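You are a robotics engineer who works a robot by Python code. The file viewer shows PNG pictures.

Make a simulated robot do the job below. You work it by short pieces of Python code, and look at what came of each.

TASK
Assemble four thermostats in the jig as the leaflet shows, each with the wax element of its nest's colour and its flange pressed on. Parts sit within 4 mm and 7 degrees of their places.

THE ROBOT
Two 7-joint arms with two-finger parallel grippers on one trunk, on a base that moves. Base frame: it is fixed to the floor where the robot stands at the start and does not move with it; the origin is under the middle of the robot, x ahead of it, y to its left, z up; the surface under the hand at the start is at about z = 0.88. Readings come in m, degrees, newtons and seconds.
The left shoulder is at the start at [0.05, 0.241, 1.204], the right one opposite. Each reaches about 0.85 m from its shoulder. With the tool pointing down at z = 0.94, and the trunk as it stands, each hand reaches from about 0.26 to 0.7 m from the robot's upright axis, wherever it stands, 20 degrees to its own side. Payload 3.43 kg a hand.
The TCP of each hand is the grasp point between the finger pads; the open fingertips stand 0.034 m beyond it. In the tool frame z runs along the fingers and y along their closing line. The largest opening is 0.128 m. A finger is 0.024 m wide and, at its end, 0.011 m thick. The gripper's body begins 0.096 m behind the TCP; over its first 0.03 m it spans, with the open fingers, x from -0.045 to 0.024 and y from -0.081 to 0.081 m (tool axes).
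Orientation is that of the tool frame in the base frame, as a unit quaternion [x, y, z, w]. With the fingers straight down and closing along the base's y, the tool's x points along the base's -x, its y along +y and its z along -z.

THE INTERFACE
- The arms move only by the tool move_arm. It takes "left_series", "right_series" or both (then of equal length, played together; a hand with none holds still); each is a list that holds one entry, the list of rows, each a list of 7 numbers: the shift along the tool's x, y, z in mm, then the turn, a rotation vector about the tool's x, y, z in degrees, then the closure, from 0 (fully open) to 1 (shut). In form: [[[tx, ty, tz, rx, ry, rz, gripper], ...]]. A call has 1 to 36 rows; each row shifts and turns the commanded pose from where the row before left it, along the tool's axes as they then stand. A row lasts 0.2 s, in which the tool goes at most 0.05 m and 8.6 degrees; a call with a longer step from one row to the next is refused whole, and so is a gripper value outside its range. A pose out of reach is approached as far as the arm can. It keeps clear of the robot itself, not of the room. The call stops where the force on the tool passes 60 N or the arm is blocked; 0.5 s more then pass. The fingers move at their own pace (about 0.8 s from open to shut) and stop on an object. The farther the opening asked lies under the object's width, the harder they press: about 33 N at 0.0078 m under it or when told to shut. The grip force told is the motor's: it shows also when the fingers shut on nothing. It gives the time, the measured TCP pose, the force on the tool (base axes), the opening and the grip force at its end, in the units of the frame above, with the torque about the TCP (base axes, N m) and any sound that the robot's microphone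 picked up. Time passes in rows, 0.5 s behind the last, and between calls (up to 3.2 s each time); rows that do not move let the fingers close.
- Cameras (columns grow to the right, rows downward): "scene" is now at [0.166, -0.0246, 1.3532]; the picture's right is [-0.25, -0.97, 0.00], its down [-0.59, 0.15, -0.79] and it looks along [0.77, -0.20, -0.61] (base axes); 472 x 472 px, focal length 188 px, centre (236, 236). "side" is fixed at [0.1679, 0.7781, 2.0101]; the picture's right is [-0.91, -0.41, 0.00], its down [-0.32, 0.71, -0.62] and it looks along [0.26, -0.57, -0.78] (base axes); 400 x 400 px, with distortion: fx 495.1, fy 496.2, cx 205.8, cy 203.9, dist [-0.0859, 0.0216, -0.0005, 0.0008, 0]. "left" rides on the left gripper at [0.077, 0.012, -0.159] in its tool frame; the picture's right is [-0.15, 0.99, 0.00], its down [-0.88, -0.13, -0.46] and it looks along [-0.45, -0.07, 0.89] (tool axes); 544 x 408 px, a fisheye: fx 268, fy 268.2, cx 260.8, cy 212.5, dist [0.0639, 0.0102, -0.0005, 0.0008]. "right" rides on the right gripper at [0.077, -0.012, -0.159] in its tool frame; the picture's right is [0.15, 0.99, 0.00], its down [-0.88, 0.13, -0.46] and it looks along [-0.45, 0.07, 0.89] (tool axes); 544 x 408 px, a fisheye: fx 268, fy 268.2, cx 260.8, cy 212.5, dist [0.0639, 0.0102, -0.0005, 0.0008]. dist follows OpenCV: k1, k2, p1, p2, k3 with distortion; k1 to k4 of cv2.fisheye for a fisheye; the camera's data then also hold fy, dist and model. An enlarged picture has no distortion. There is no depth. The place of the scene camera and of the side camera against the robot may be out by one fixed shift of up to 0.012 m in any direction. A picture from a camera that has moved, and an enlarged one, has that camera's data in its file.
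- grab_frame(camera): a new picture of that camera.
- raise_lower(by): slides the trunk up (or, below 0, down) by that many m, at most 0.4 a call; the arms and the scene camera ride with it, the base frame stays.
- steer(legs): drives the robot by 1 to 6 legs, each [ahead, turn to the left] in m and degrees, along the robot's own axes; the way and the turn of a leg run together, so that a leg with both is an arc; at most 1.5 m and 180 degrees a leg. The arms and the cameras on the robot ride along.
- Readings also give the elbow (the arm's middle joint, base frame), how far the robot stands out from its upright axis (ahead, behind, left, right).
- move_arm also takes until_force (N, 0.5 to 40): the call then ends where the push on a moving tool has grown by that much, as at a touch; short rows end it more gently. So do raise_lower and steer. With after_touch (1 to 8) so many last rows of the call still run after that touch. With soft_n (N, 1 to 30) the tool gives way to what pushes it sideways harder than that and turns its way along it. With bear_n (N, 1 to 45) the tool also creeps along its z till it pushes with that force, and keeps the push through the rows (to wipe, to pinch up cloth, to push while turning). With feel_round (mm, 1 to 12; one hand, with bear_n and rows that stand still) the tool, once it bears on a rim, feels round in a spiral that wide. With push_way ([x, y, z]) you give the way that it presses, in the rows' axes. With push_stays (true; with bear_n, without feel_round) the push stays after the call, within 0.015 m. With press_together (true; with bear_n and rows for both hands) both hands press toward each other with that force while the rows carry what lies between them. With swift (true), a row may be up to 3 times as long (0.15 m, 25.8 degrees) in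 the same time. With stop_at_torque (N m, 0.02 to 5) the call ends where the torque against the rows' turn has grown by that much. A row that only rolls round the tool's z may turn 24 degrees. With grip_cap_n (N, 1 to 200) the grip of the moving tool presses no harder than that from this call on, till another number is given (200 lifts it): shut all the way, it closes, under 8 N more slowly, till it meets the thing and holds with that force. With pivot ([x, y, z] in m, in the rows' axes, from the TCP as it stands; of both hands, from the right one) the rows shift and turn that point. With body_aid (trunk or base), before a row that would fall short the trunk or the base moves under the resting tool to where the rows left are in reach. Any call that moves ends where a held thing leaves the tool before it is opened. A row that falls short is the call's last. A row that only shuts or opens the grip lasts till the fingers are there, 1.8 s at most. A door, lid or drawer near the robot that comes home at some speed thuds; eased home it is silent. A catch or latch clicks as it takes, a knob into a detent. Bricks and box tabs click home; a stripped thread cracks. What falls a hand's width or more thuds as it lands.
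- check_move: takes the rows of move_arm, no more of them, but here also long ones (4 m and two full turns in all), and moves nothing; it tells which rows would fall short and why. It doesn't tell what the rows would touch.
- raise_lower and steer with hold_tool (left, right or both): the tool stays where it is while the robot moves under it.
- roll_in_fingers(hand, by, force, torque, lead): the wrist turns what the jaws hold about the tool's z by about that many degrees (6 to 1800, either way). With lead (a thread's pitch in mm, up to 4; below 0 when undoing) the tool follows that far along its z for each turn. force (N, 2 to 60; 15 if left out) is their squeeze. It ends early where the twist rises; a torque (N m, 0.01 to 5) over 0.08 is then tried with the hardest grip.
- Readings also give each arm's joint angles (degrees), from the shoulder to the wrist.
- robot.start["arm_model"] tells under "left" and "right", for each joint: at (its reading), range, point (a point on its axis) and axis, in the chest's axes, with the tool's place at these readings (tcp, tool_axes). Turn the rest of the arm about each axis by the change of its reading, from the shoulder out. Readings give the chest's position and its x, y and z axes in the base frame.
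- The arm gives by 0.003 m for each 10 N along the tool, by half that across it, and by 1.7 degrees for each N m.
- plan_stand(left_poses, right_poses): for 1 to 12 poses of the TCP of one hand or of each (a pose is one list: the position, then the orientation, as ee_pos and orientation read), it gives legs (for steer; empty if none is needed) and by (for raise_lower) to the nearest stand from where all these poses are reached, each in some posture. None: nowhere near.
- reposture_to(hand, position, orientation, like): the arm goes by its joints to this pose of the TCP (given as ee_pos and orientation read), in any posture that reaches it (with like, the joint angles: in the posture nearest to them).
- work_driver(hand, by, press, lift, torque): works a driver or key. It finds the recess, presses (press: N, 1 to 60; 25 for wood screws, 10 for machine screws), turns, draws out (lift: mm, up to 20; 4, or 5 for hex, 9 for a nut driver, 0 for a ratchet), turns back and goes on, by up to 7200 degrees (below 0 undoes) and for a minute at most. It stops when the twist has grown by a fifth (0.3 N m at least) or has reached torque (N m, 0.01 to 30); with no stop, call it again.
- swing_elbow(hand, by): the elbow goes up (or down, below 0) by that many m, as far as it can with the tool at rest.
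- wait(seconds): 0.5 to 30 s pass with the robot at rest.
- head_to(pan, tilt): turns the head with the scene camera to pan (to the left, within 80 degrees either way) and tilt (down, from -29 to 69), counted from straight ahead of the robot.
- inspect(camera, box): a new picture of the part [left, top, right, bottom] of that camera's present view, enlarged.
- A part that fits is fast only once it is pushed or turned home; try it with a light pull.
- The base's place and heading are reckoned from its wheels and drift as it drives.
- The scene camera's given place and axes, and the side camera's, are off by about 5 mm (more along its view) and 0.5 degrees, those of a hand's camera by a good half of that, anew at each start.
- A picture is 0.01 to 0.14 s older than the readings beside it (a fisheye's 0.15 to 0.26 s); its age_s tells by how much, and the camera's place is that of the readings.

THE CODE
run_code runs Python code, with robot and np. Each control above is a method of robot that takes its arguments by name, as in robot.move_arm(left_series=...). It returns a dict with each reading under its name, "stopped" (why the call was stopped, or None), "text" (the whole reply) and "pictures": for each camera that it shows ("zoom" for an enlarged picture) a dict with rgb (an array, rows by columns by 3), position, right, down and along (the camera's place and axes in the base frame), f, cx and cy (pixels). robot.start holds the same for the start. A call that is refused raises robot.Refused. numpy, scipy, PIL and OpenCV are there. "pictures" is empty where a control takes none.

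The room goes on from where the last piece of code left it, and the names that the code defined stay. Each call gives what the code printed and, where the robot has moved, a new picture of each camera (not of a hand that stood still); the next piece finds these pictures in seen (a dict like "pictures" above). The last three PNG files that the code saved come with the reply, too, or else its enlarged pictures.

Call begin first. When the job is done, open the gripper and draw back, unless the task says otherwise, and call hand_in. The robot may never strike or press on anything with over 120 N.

Request:
begin()

```text
The code runs in /workdir/runs/start0.
t: 0.0
left_ee_pos: [0.3419, 0.1519, 1.1789]
left_orientation: [0.001, 1.0, 0.0, -0.001]
left_force: [-0.4, 0.2, 0.5]
left_ft_torque: [-0.02, 0.01, 0.02]
left_opening: 0.128
left_grasp_force: 0.0
left_joint angles: [125.4, 41.3, -89.2, 113.0, 124.5, -101.1, 75.3]
left_elbow: [0.2498, 0.4302, 1.3461]
right_ee_pos: [0.4396, -0.1905, 1.1038]
right_orientation: [0.0, 1.0, 0.0, 0.0]
right_force: [-0.4, 0.2, 0.4]
right_ft_torque: [0.02, -0.02, 0.03]
right_opening: 0.1281
right_grasp_force: 0.1
right_joint angles: [95.3, 41.8, -72.1, 102.2, -81.1, 110.0, -117.4]
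right_elbow: [0.2913, -0.4314, 1.233]
trunk travel left (down, up): [-0.375, 0.026]
robot x, y, heading: [-0.0009, -0.0021, 0.0]
stands out: [0.485, 0.28, 0.489, 0.502]
chest position: [-0.0004, 0.0, 1.2038]
chest axes: [[1.0, 0.0, 0.0], [0.0, 1.0, 0.0], [0.0, 0.0, 1.0]]
head pan, tilt: [-14.4, 37.4]
at 0 s; pictures: scene, right, left, side
```

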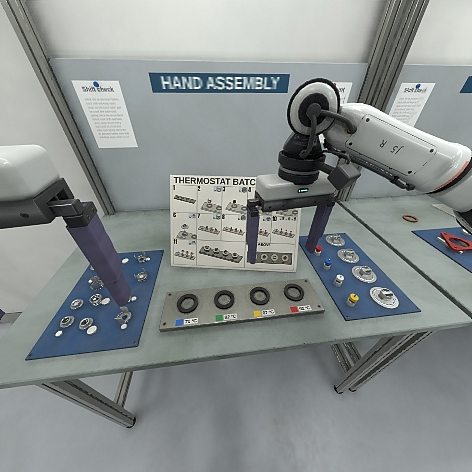

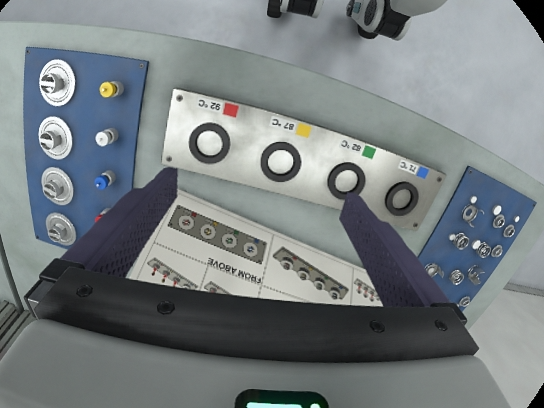

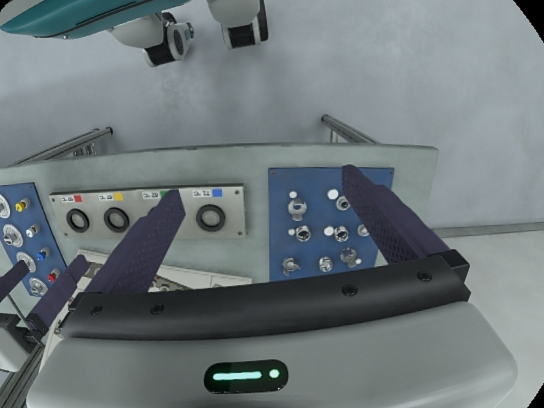

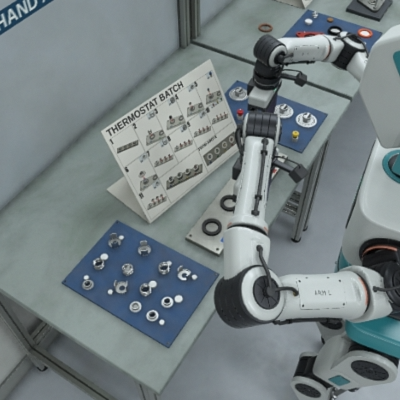

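```python
import json
print(robot.start.keys())
print(robot.start["arm_model"])
r=robot.inspect(camera="scene", box=[160,165,310,280])
print(r.keys()); print(r["text"])
r=robot.inspect(camera="side", box=[95,55,245,225])
r=robot.inspect(camera="scene", box=[20,240,170,370])
```

```text
dict_keys(['stopped', 'text', 't', 'left_ee_pos', 'left_orientation', 'left_force', 'left_ft_torque', 'left_opening', 'left_grasp_force', 'left_joint angles', 'left_elbow', 'right_ee_pos', 'right_orientation', 'right_force', 'right_ft_torque', 'right_opening', 'right_grasp_force', 'right_joint angles', 'right_elbow', 'trunk travel left (down, up)', 'robot x, y, heading', 'stands out', 'chest position', 'chest axes', 'head pan, tilt', 'pictures', 'arm_model'])
{'left': {'at': [125.44, 41.3, -89.17, 112.97, 124.52, -101.11, 75.32], 'range': [[-66.0, 170.0], [-23.0, 147.0], [-147.0, 147.0], [2.0, 144.0], [-164.0, 164.0], [-115.0, 115.0], [-172.0, 172.0]], 'point': [[0.05, 0.1767, 0.0], [0.05, 0.2411, 0.0], [0.1069, 0.3025, 0.0405], [0.2503, 0.4307, 0.1429], [0.2896, 0.3459, 0.1726], [0.3402, 0.1522, 0.212], [0.3402, 0.1522, 0.157]], 'axis': [[0.0, -1.0, 0.0], [-0.5799, 0.0, 0.8147], [-0.6121, -0.66, -0.4357], [0.5877, -0.0109, -0.809], [-0.2483, 0.9492, -0.1932], [-0.9675, -0.2529, 0.0011], [0.001, 0.0008, 1.0]], 'slides': [False, False, False, False, False, False, False], 'tcp': [0.34, 0.152, -0.024], 'tool_axes': [[-1.0, 0.0005, 0.001], [0.0005, 1.0, -0.0008], [-0.001, -0.0008, -1.0]]}, 'right': {'at': [95.33, 41.75, -72.09, 102.19, -81.12, 110.0, -117.37], 'range': [[-66.0, 170.0], [-23.0, 147.0], [-147.0, 147.0], [2.0, 144.0], [-164.0, 164.0], [-115.0, 115.0], [-172.0, 172.0]], 'point': [[0.05, -0.1768, 0.0], [0.05, -0.2412, 0.0], [0.1191, -0.3031, 0.0064], [0.2923, -0.4334, 0.0288], [0.3508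, -0.3633, 0.0645], [0.439, -0.1931, 0.1343], [0.4389, -0.193, 0.0793]], 'axis': [[0.0, -1.0, 0.0], [0.0929, 0.0, -0.9957], [0.7428, -0.6659, 0.0693], [-0.2923, -0.2294, 0.9284], [0.4319, 0.8345, 0.3422], [-0.8881, 0.4596, 0.0002], [-0.0001, 0.0003, -1.0]], 'slides': [False, False, False, False, False, False, False], 'tcp': [0.4389, -0.193, -0.1017], 'tool_axes': [[-1.0, -0.0001, 0.0001], [-0.0001, 1.0, 0.0003], [-0.0001, 0.0003, -1.0]]}}
dict_keys(['stopped', 'text', '3.15 times; it has an f, cx and cy of its own', 'pictures'])
3.15 times; it has an f, cx and cy of its own
at 0 s; pictures: 002_zoom.png, 003_zoom.png, 004_zoom.png
```

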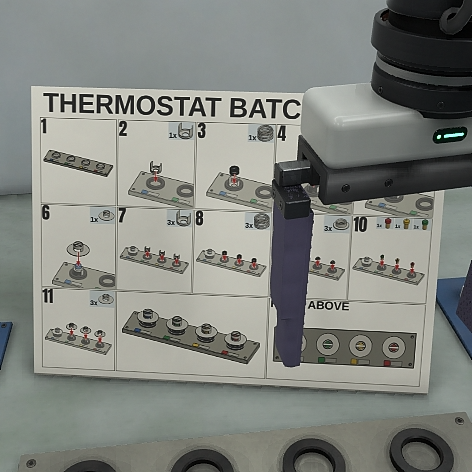

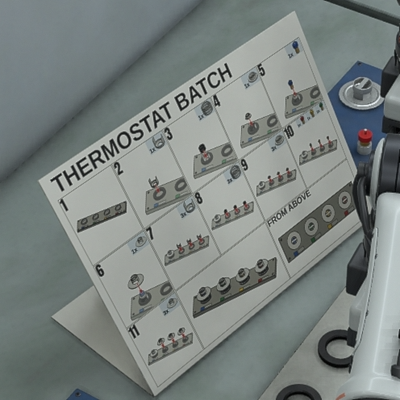

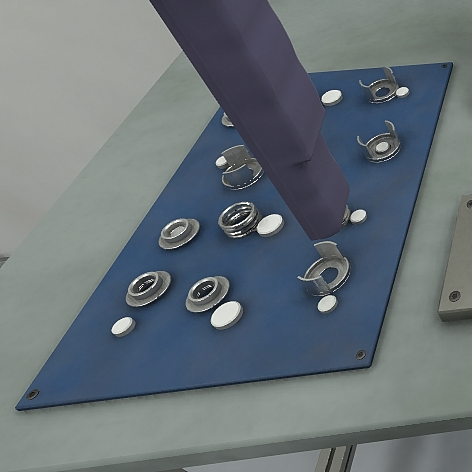

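```python
import numpy as np, cv2
from scipy.spatial.transform import Rotation as R
from PIL import Image
S={'last':robot.start}
GRIP={'left':0.0,'right':0.0}
def upd(r):
    if 'left_ee_pos' in r or 'right_ee_pos' in r:
        d=dict(S['last']); d.update(r); S['last']=d
    return r
def pose(h):
    r=S['last']; return np.array(r[h+'_ee_pos'],float), R.from_quat(r[h+'_orientation'])
DOWN=R.from_quat([0,1,0,0])
def Rz(d): return R.from_euler('z',d,degrees=True)
def Ry(d): return R.from_euler('y',d,degrees=True)
def Rx(d): return R.from_euler('x',d,degrees=True)
def mkrows(p0,R0,p1,R1,g,step=0.04,astep=7.5,nmin=1):
    dR=(R0.inv()*R1).as_rotvec()
    n=max(nmin,int(np.ceil(np.linalg.norm(p1-p0)/step-1e-9)),int(np.ceil(np.degrees(np.linalg.norm(dR))/astep-1e-9)))
    rows=[];Rc=R0
    for i in range(n):
        d=Rc.inv().apply((p1-p0)/n)*1000
        rows.append([*map(float,d),*map(float,np.degrees(dR/n)),float(g)])
        Rc=Rc*R.from_rotvec(dR/n)
    return rows
def show(r,h):
    L=S['last']
    print(h,'t',L.get('t'),'pos',L[h+'_ee_pos'],'q',L[h+'_orientation'],'F',L[h+'_force'],'T',L[h+'_ft_torque'],'open',L[h+'_opening'],'gf',L[h+'_grasp_force'],'stop',r.get('stopped'))
print(robot.start['text'])
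print({k:(v if k!='rgb' else v.shape) for k,v in robot.start['pictures']['right'].items()})
p,Rr=pose('right')
rows=mkrows(p,Rr,np.array([0.40,-0.36,1.15]),DOWN,0)
print(robot.check_move(right_series=[rows])['text'])
r=upd(robot.move_arm(right_series=[rows])); print(r['text'])
r=robot.inspect(camera="scene", box=[165,170,305,280])
```

```text
t: 0.0
left_ee_pos: [0.3419, 0.1519, 1.1789]
left_orientation: [0.001, 1.0, 0.0, -0.001]
left_force: [-0.4, 0.2, 0.5]
left_ft_torque: [-0.02, 0.01, 0.02]
left_opening: 0.128
left_grasp_force: 0.0
left_joint angles: [125.4, 41.3, -89.2, 113.0, 124.5, -101.1, 75.3]
left_elbow: [0.2498, 0.4302, 1.3461]
right_ee_pos: [0.4396, -0.1905, 1.1038]
right_orientation: [0.0, 1.0, 0.0, 0.0]
right_force: [-0.4, 0.2, 0.4]
right_ft_torque: [0.02, -0.02, 0.03]
right_opening: 0.1281
right_grasp_force: 0.1
right_joint angles: [95.3, 41.8, -72.1, 102.2, -81.1, 110.0, -117.4]
right_elbow: [0.2913, -0.4314, 1.233]
trunk travel left (down, up): [-0.375, 0.026]
robot x, y, heading: [-0.0009, -0.0021, 0.0]
stands out: [0.485, 0.28, 0.489, 0.502]
chest position: [-0.0004, 0.0, 1.2038]
chest axes: [[1.0, 0.0, 0.0], [0.0, 1.0, 0.0], [0.0, 0.0, 1.0]]
head pan, tilt: [-14.4, 37.4]
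{'position': array([ 0.3622, -0.2043,  1.2626]), 'right': array([-1.455e-01,  9.893e-01,  3.000e-04]), 'down': array([0.8805, 0.1294, 0.456 ]), 'along': array([ 0.4512,  0.0666, -0.89  ]), 'f': 268.0, 'cx': 260.8, 'cy': 212.5, 'fy': 268.2, 'dist': array([ 0.0639,  0.0102, -0.0005,  0.0008]), 'model': 'fisheye', 'age_s': 0.186, 'rgb': (408, 544, 3)}
every row is in reach
t: 1.5
left_ee_pos: [0.342, 0.152, 1.1788]
left_orientation: [0.001, 1.0, -0.001, -0.001]
left_force: [-0.6, -0.7, -0.3]
left_ft_torque: [-0.02, -0.06, -0.02]
left_opening: 0.128
left_grasp_force: 0.0
left_joint angles: [125.5, 41.3, -89.1, 112.8, 124.6, -101.2, 75.3]
left_elbow: [0.2497, 0.4329, 1.3473]
right_ee_pos: [0.3995, -0.3623, 1.1487]
right_orientation: [-0.001, 1.0, 0.002, 0.001]
right_force: [0.6, 0.1, 1.1]
right_ft_torque: [-0.01, 0.0, -0.01]
right_opening: 0.1281
right_grasp_force: 0.0
right_joint angles: [111.8, 67.5, -82.9, 102.9, -74.5, 114.2, -140.8]
right_elbow: [0.1756, -0.5183, 1.258]
right joints allow a turn about the tool's z of: [310.0, -30.0]
trunk travel left (down, up): [-0.375, 0.026]
robot x, y, heading: [-0.0009, -0.0021, 0.0]
stands out: [0.446, 0.28, 0.489, 0.583]
chest position: [0.0002, 0.0, 1.2018]
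chest axes: [[1.0, 0.0, -0.0001], [0.0, 1.0, -0.0001], [0.0001, 0.0001, 1.0]]
head pan, tilt: [-14.4, 37.4]
at 2 s; pictures: scene, right, side, 007_zoom.png
```

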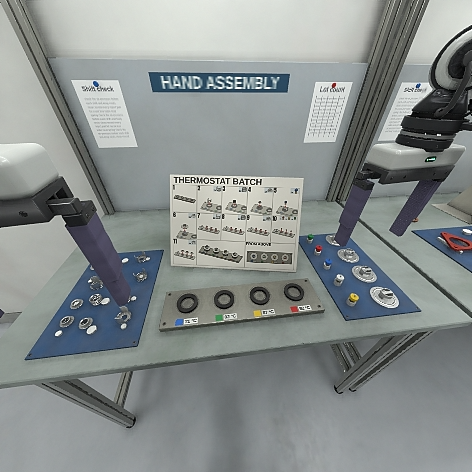

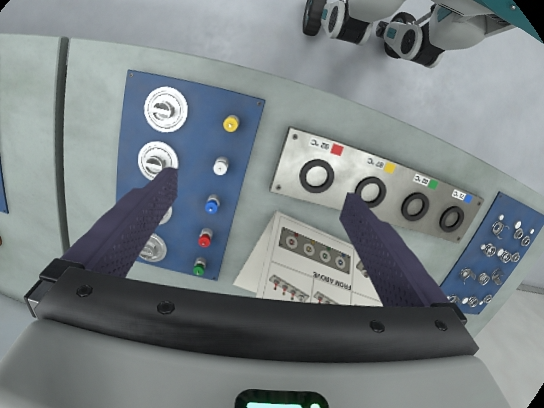

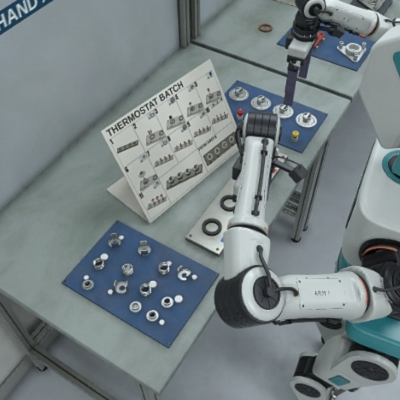

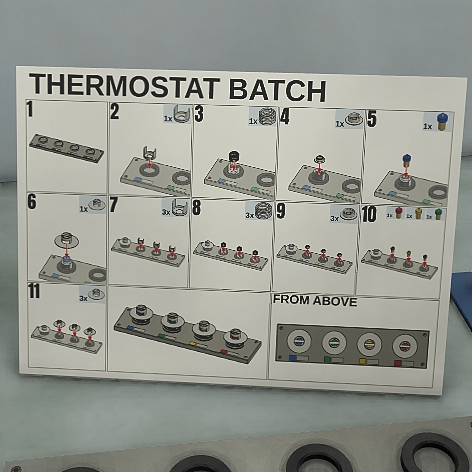

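```python
def zoom(cam,box,name=None,scale=2):
    r=robot.inspect(camera=cam,box=[int(b) for b in box]); p=r['pictures']['zoom']
    if name:
        im=Image.fromarray(p['rgb']); im=im.resize((int(im.width*scale),int(im.height*scale)),Image.LANCZOS); im.save(name+'.png')
    return p
a=zoom('scene',[193,181,251,216],'a',2)
b=zoom('scene',[245,181,303,216],'b',2)
c=zoom('scene',[168,208,226,243],'c',2)
print(a['rgb'].shape)
```

```text
(472, 472, 3)
at 2 s; pictures: a.png, b.png, c.png
```

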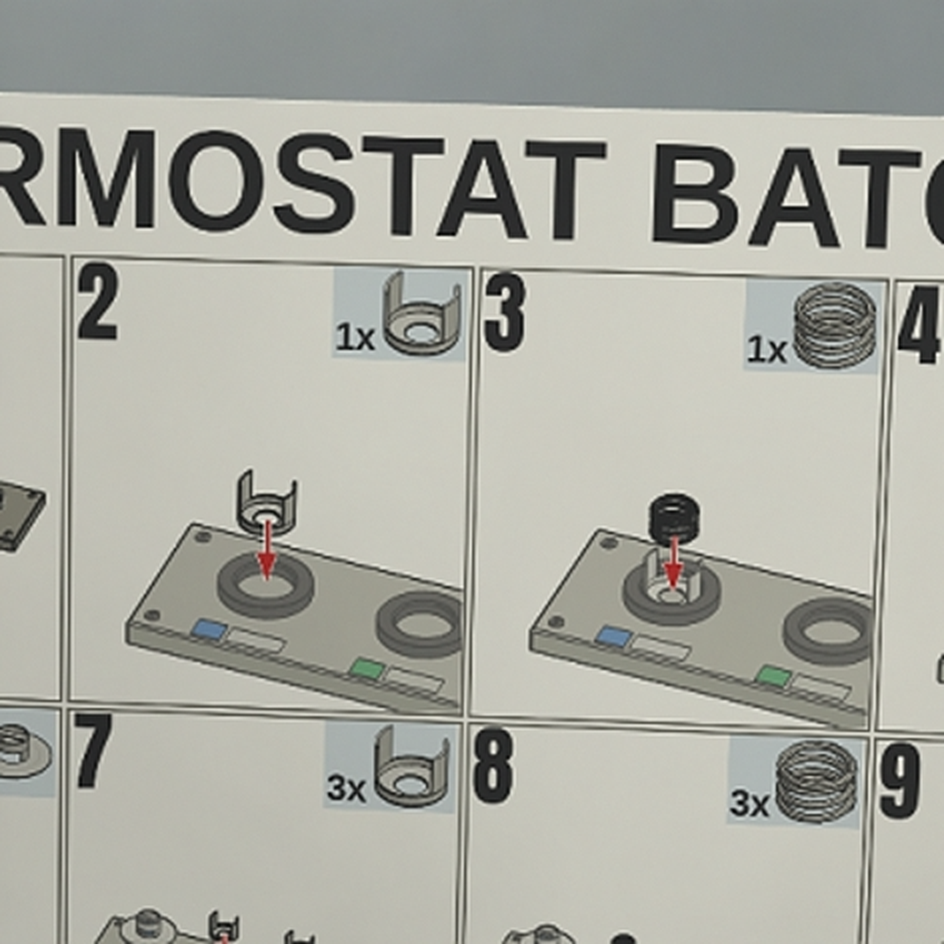

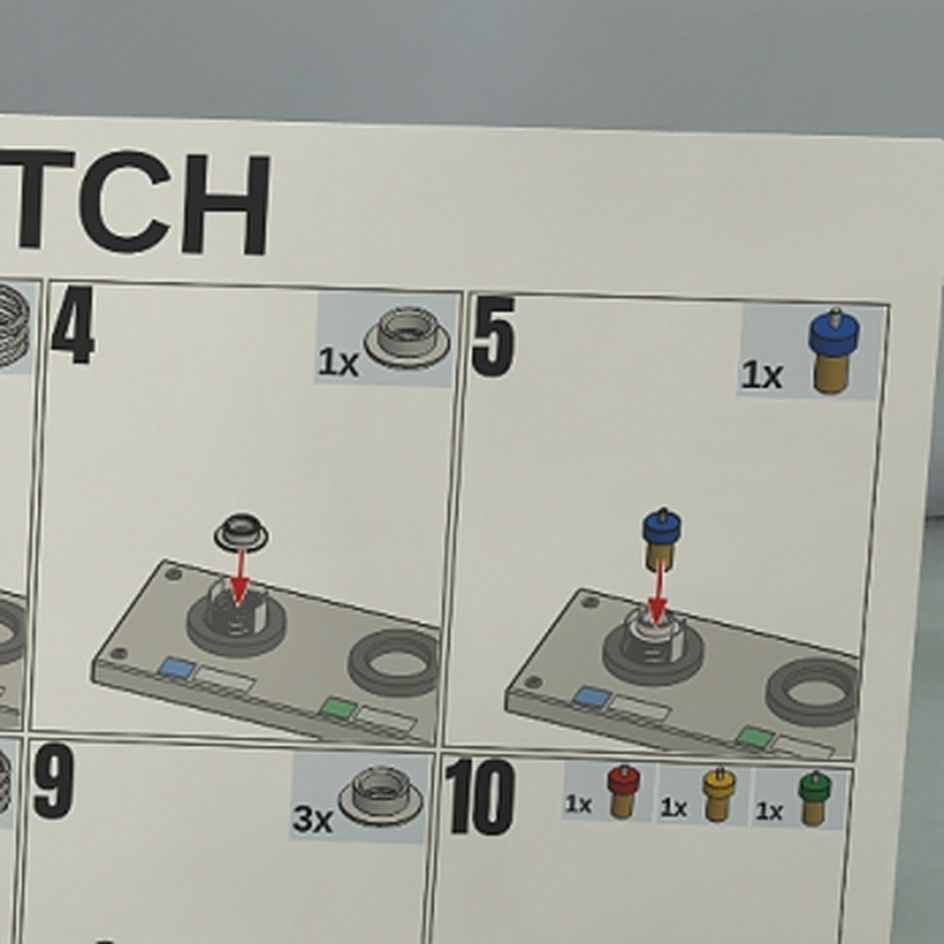

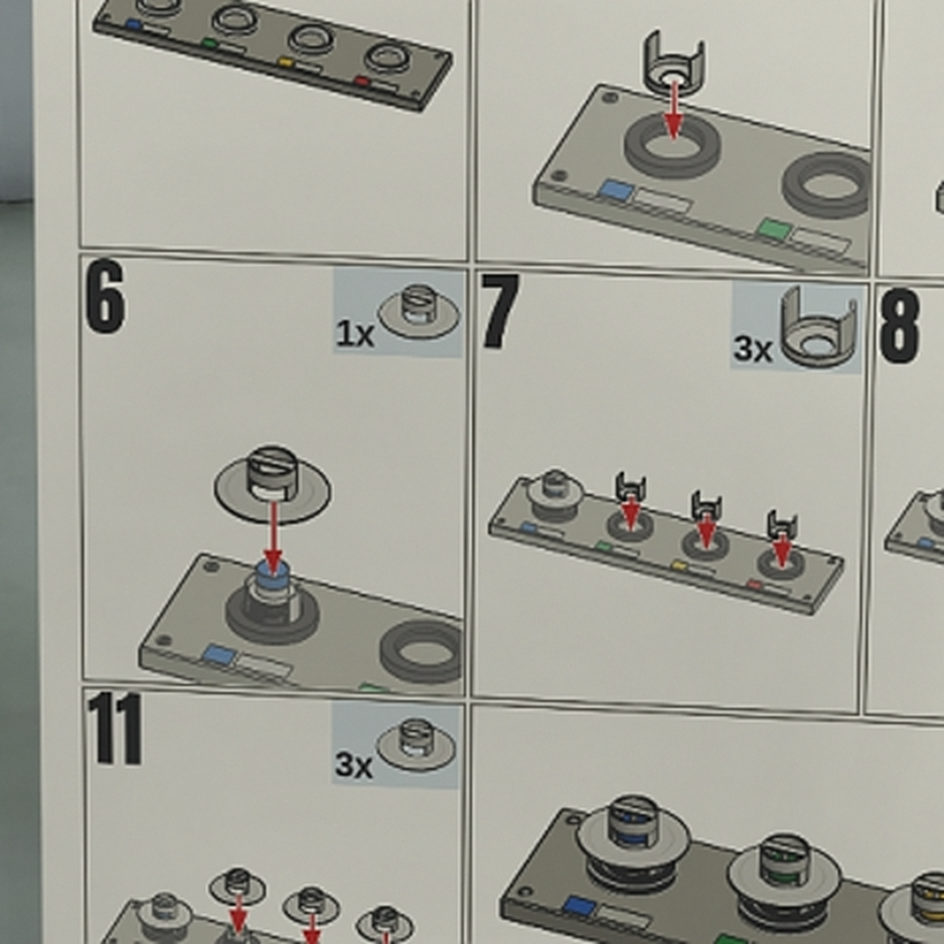

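```python
a=zoom('scene',[192,234,250,272],'a',2)
b=zoom('scene',[242,234,300,272],'b',2)
c=zoom('scene',[220,208,300,243],'c',2)
```

```text
at 2 s; pictures: a.png, b.png, c.png
```

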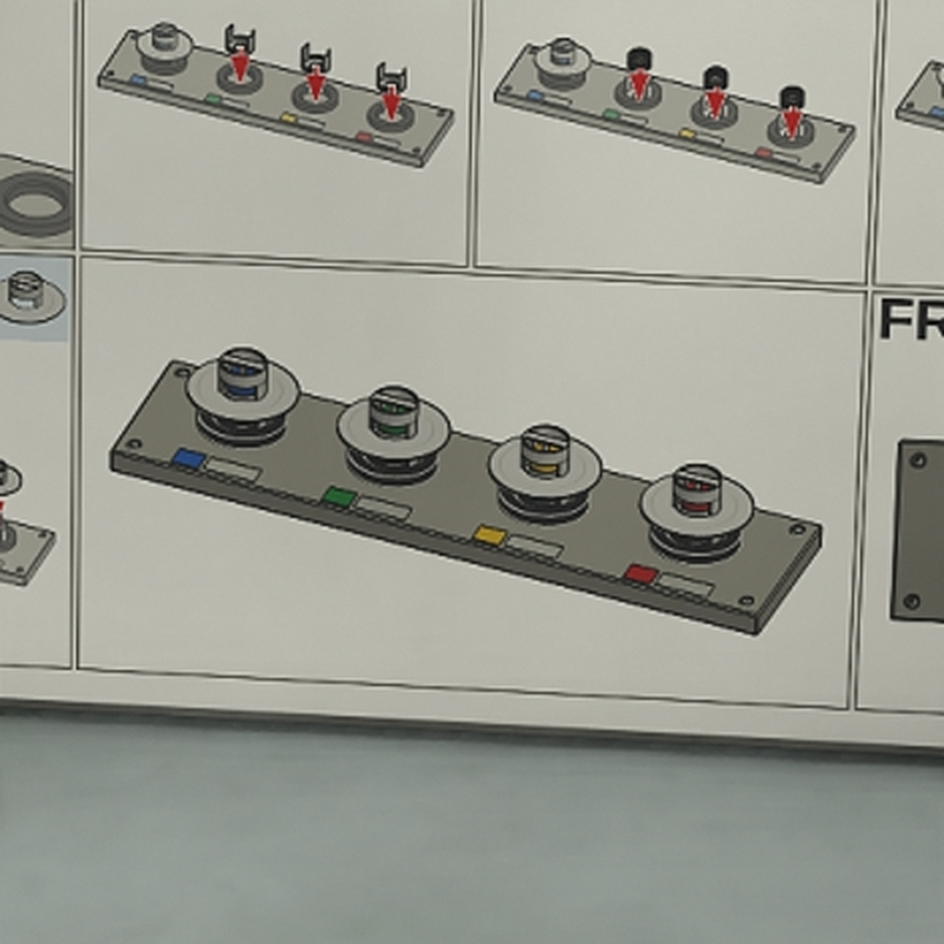

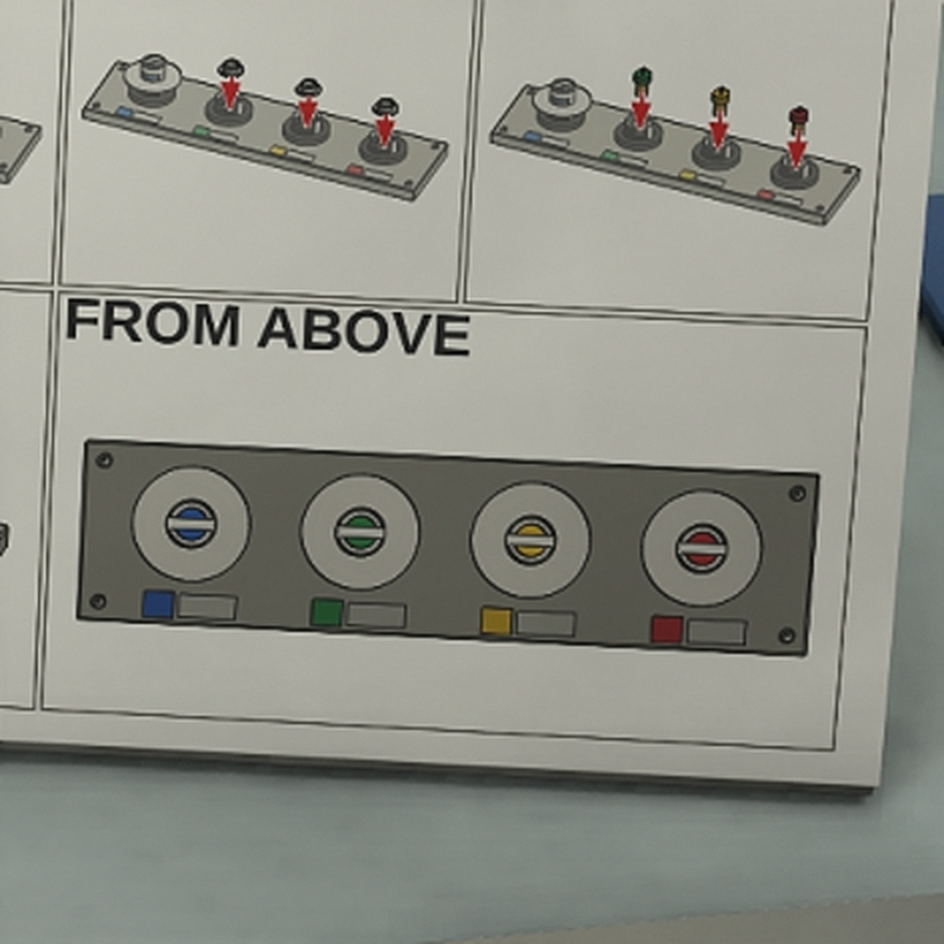

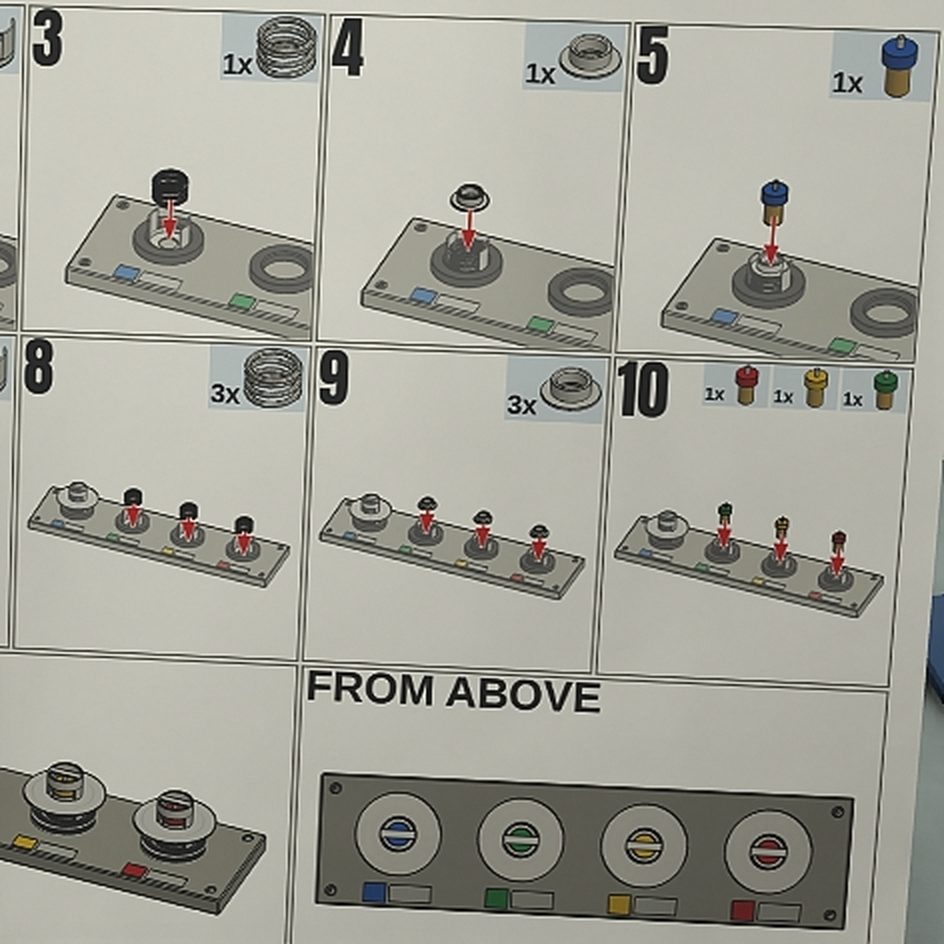

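```python
def camR(p): return np.array([p['right'],p['down'],p['along']],float)
def ray(p,u,v):
    fy=p.get('fy',p['f'])
    K=np.array([[p['f'],0,p['cx']],[0,fy,p['cy']],[0,0,1.]])
    pts=np.array([[[u,v]]],float)
    if p.get('model')=='fisheye':
        x,y=cv2.fisheye.undistortPoints(pts,K,np.array(p['dist'],float))[0,0]
    elif p.get('dist') is not None:
        x,y=cv2.undistortPoints(pts,K,np.array(p['dist'],float))[0,0]
    else: x,y=(u-p['cx'])/p['f'],(v-p['cy'])/fy
    d=camR(p).T@np.array([x,y,1.]); return d/np.linalg.norm(d)
def onz(p,u,v,z):
    d=ray(p,u,v); o=np.array(p['position'],float); return o+d*(z-o[2])/d[2]
def proj(p,P):
    P=np.asarray(P,float); sh=P.shape[:-1]; c=(P.reshape(-1,3)-np.array(p['position']))@camR(p).T
    fy=p.get('fy',p['f'])
    if p.get('model')=='fisheye':
        r=np.hypot(c[:,0],c[:,1])+1e-12; th=np.arctan2(r,c[:,2]); k=p['dist']
        td=th*(1+k[0]*th**2+k[1]*th**4+k[2]*th**6+k[3]*th**8); x=c[:,0]/r*td; y=c[:,1]/r*td
    else:
        x=c[:,0]/c[:,2]; y=c[:,1]/c[:,2]
        if p.get('dist') is not None:
            k1,k2,p1,p2,k3=p['dist']; r2=x*x+y*y; f=1+k1*r2+k2*r2**2+k3*r2**3
            x,y=x*f+2*p1*x*y+p2*(r2+2*x*x), y*f+p1*(r2+2*y*y)+2*p2*x*y
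    return np.stack([x*p['f']+p['cx'],y*fy+p['cy']],-1).reshape(*sh,2)
def tri(obs):
    A=np.zeros((3,3));b=np.zeros(3)
    for p,u,v in obs:
        d=ray(p,u,v);M=np.eye(3)-np.outer(d,d);A+=M;b+=M@np.array(p['position'])
    X=np.linalg.solve(A,b)
    return X,[np.round(proj(p,X)-[u,v],1) for p,u,v in obs]
a=zoom('left',[260,155,400,295],'a',1.7)
b=zoom('right',[110,60,280,290],'b',1.7)
c=zoom('scene',[300,225,410,325],'c',2)
print(a['rgb'].shape,b['rgb'].shape)
```

```text
(544, 544, 3) (544, 544, 3)
at 2 s; pictures: a.png, b.png, c.png
```

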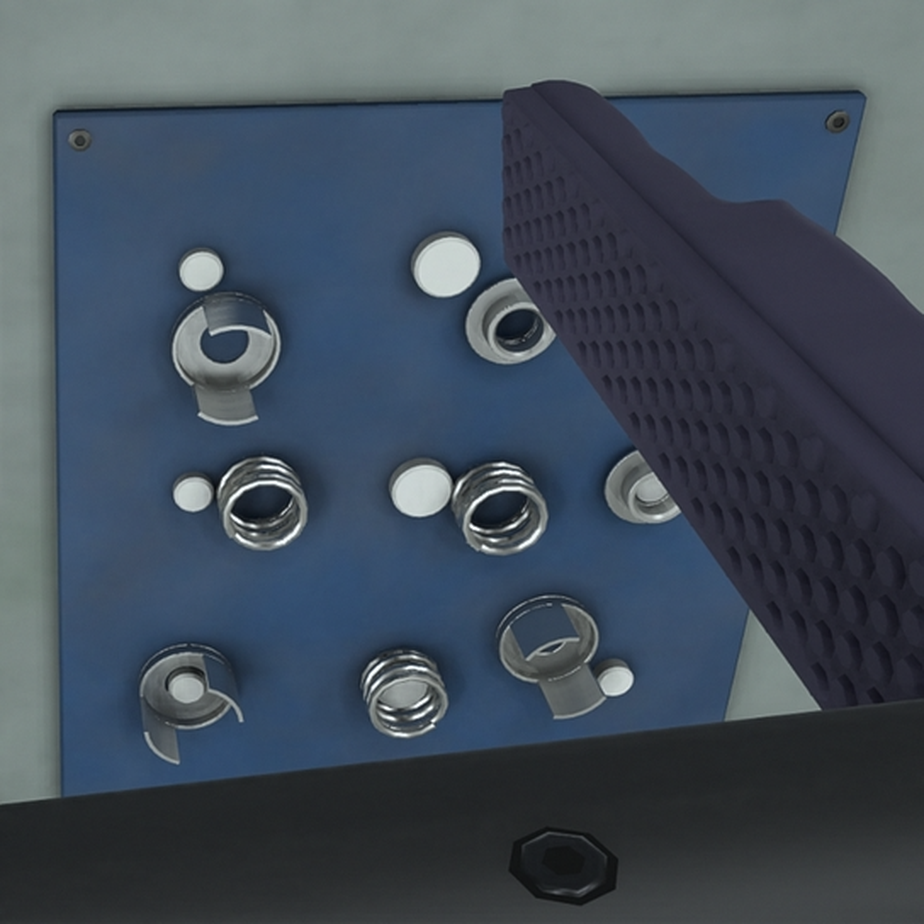

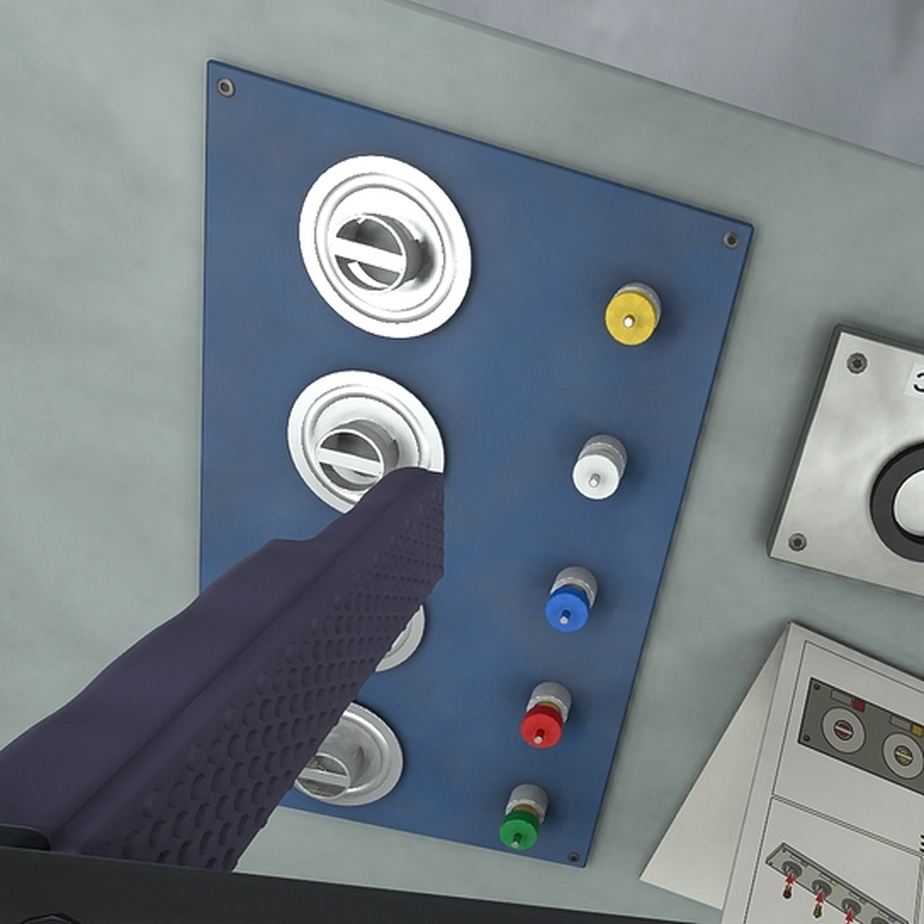

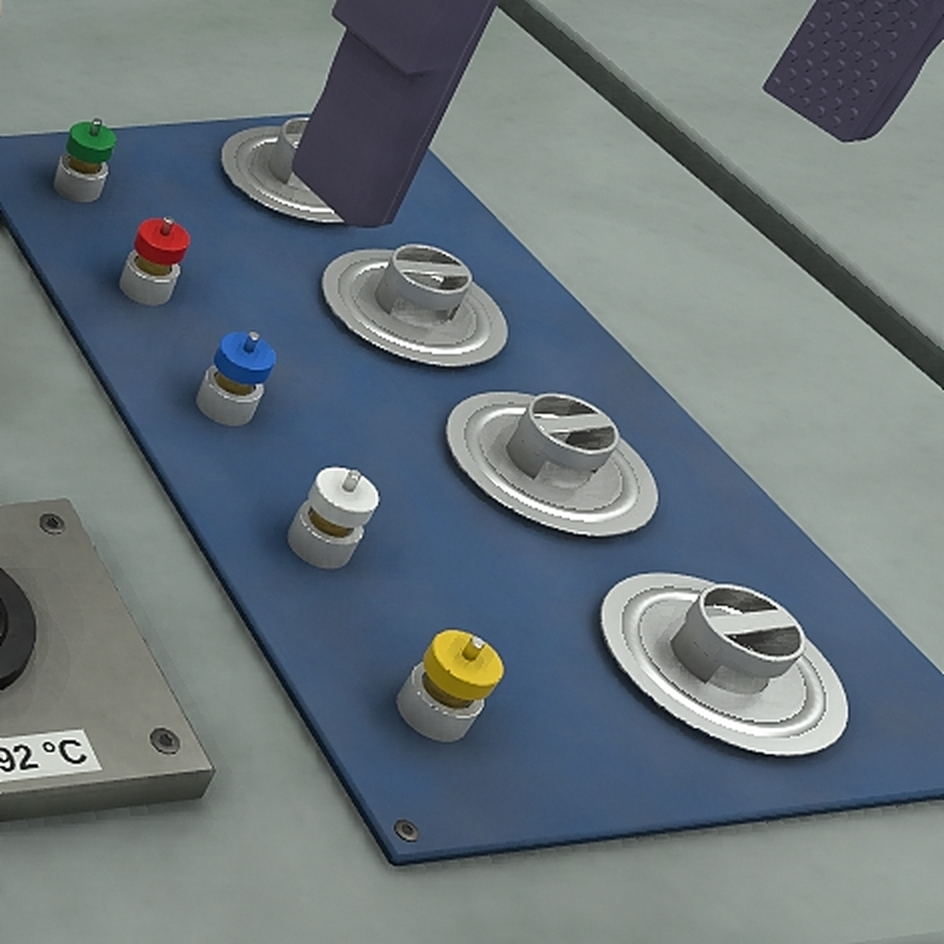

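```python
L0=robot.start['pictures']['left']; R0=robot.start['pictures']['right']
for n,(u,v) in dict(m1=(269,168),m2=(394,167),frame=(297,208),nestblue=(210,217)).items(): print(n,onz(L0,u,v,0.885).round(3))
for n,(u,v) in dict(red=(209,143),yel=(281,160),gr=(346,180),bl=(401,198),wy=(110,89),fl=(57,82)).items(): print(n,onz(R0,u,v,0.895).round(3))
def go(h,p=None,Rt=None,g=None,step=0.04,astep=7.5,nmin=1,hold=0,quiet=False,**kw):
    p0,R0_=pose(h)
    if p is None: p=p0
    if Rt is None: Rt=R0_
    if g is not None: GRIP[h]=g
    rows=mkrows(p0,R0_,np.array(p,float),Rt,GRIP[h],step,astep,nmin)+[[0,0,0,0,0,0,GRIP[h]]]*hold
    for i in range(0,len(rows),36):
        r=upd(robot.move_arm(**{h+'_series':[rows[i:i+36]]},**kw))
        if r.get('stopped'): break
    if not quiet: show(r,h)
    return r
r=go('left',[0.47,0.22,1.06],DOWN)
print(r['text'])
```

```text
m1 [0.409 0.157 0.885]
m2 [0.435 0.392 0.885]
frame [0.494 0.199 0.885]
nestblue [0.489 0.031 0.885]
red [ 0.451 -0.264  0.895]
yel [ 0.462 -0.161  0.895]
gr [ 0.476 -0.059  0.895]
bl [0.49  0.044 0.895]
wy [ 0.386 -0.415  0.895]
fl [ 0.376 -0.51   0.895]
left t 3.1 pos [0.467, 0.2204, 1.0616] q [0.002, 1.0, -0.001, -0.001] F [1.0, 0.1, 1.0] T [0.02, -0.01, -0.02] open 0.128 gf 0.1 stop None
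t: 3.1
left_ee_pos: [0.467, 0.2204, 1.0616]
left_orientation: [0.002, 1.0, -0.001, -0.001]
left_force: [1.0, 0.1, 1.0]
left_ft_torque: [0.02, -0.01, -0.02]
left_opening: 0.128
left_grasp_force: 0.1
left_joint angles: [109.4, 45.0, -99.0, 98.3, 104.3, -92.9, 52.5]
left_elbow: [0.271, 0.4489, 1.2763]
right_ee_pos: [0.4, -0.3623, 1.1474]
right_orientation: [0.0, 1.0, 0.0, 0.0]
right_force: [0.2, 0.2, -0.3]
right_ft_torque: [0.01, -0.01, 0.01]
right_opening: 0.1281
right_grasp_force: 0.0
right_joint angles: [111.7, 67.4, -83.0, 102.8, -74.8, 114.1, -140.7]
right_elbow: [0.1745, -0.5204, 1.2555]
left joints allow a turn about the tool's z of: [220.0, -120.0]
trunk travel left (down, up): [-0.375, 0.026]
robot x, y, heading: [-0.0009, -0.0021, 0.0]
stands out: [0.516, 0.28, 0.512, 0.583]
chest position: [-0.0001, -0.0001, 1.2023]
chest axes: [[1.0, 0.0, 0.0002], [0.0, 1.0, 0.0001], [-0.0002, -0.0001, 1.0]]
head pan, tilt: [-14.4, 37.4]
at 3 s; pictures: scene, left, side
```

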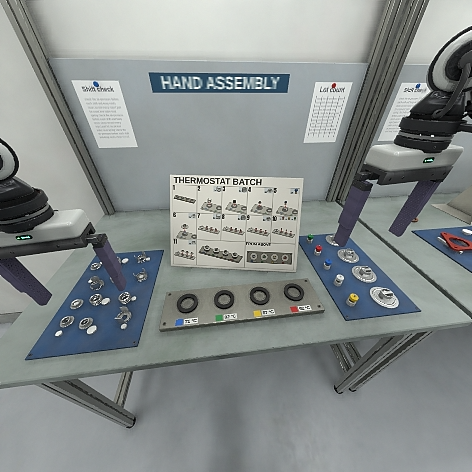

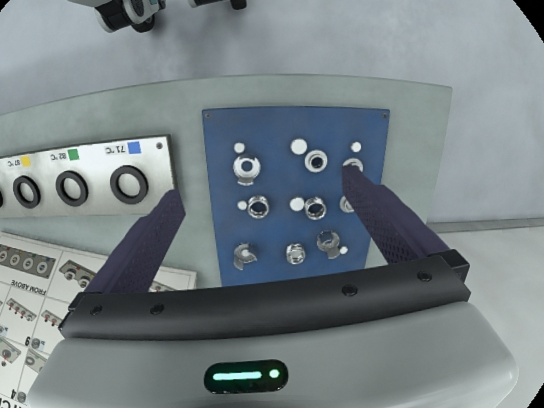

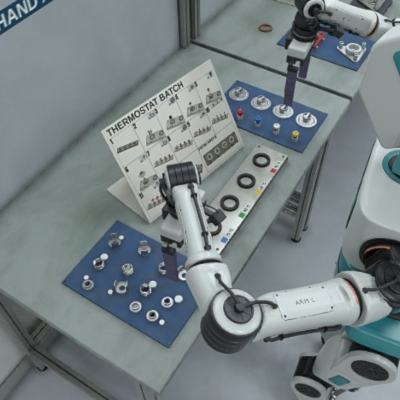

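```python
def settle(t=0.5): return upd(robot.wait(seconds=t))
def goto(h,p,Rt=None,g=None,tol=0.0006,n=2,quiet=False,**kw):
    p=np.array(p,float)
    if Rt is None: Rt=pose(h)[1]
    r=go(h,p,Rt,g,quiet=True,hold=1,**kw)
    if not r.get('stopped'):
        for i in range(n):
            settle()
            pc,Rc=pose(h)
            if np.linalg.norm(pc-p)<tol and (Rc.inv()*Rt).magnitude()<np.radians(0.3): break
            if np.linalg.norm(pc-p)>0.012: print('far off',pc-p); break
            r=go(h,p,Rt,quiet=True,hold=1)
            if r.get('stopped'): break
    if not quiet: show(r,h)
    return r
def grab(cam):
    r=robot.grab_frame(camera=cam); return r['pictures'][cam]
def zoomP(cam,P,half,name=None,scale=1.7):
    p=grab(cam); P=np.array(P,float)
    u,v=proj(p,P); d=np.linalg.norm(P-p['position']); s=half/d*p['f']
    H,W=p['rgb'].shape[:2]
    box=[max(0,u-s),max(0,v-s),min(W,u+s),min(H,v+s)]
    return zoom(cam,np.round(box),name,scale)
def ortho(p,c,half,z,res=0.0002,name=None,grid=0.01):
    hx,hy=(half,half) if np.isscalar(half) else half
    nx,ny=int(2*hx/res),int(2*hy/res)
    xs=c[0]+hx-(np.arange(nx)+.5)*res; ys=c[1]+hy-(np.arange(ny)+.5)*res
    X,Y=np.meshgrid(xs,ys,indexing='ij'); uv=proj(p,np.stack([X,Y,np.full_like(X,z)],-1)).astype(np.float32)
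    im=cv2.remap(p['rgb'],uv[...,0],uv[...,1],cv2.INTER_CUBIC)
    if grid:
        for x in np.arange(np.ceil((c[0]-hx)/grid),np.floor((c[0]+hx)/grid)+1)*grid:
            i=int(round((c[0]+hx-x)/res-.5)); cv2.line(im,(0,i),(10,i),(255,255,0),1); cv2.putText(im,'%d'%round(x*1000),(12,i+4),0,0.4,(255,255,0),1)
        for y in np.arange(np.ceil((c[1]-hy)/grid),np.floor((c[1]+hy)/grid)+1)*grid:
            j=int(round((c[1]+hy-y)/res-.5)); cv2.line(im,(j,0),(j,10),(255,255,0),1); cv2.putText(im,'%d'%round(y*1000),(j-12,22),0,0.4,(255,255,0),1)
    if name: Image.fromarray(im).save(name+'.png')
    return im
settle(); show({}, 'left')
Z1=zoom('left',[195,100,395,290],'a')
goto('left',[0.56,0.25,1.06],DOWN)
Z2=zoomP('left',[0.585,0.26,0.885],0.135,'b')
Zs=zoom('scene',[45,240,165,350],'c',2)
```

```text
left t 3.6 pos [0.4671, 0.2205, 1.0618] q [0.001, 1.0, 0.0, 0.0] F [-0.4, 0.2, -0.3] T [0.01, -0.01, 0.01] open 0.128 gf 0.0 stop None
left t 6.8 pos [0.559, 0.2509, 1.0609] q [0.0, 1.0, -0.001, 0.0] F [-1.1, -0.7, 1.1] T [0.0, 0.02, 0.02] open 0.128 gf 0.0 stop None
at 7 s; pictures: scene, left, side, a.png, b.png, c.png
```

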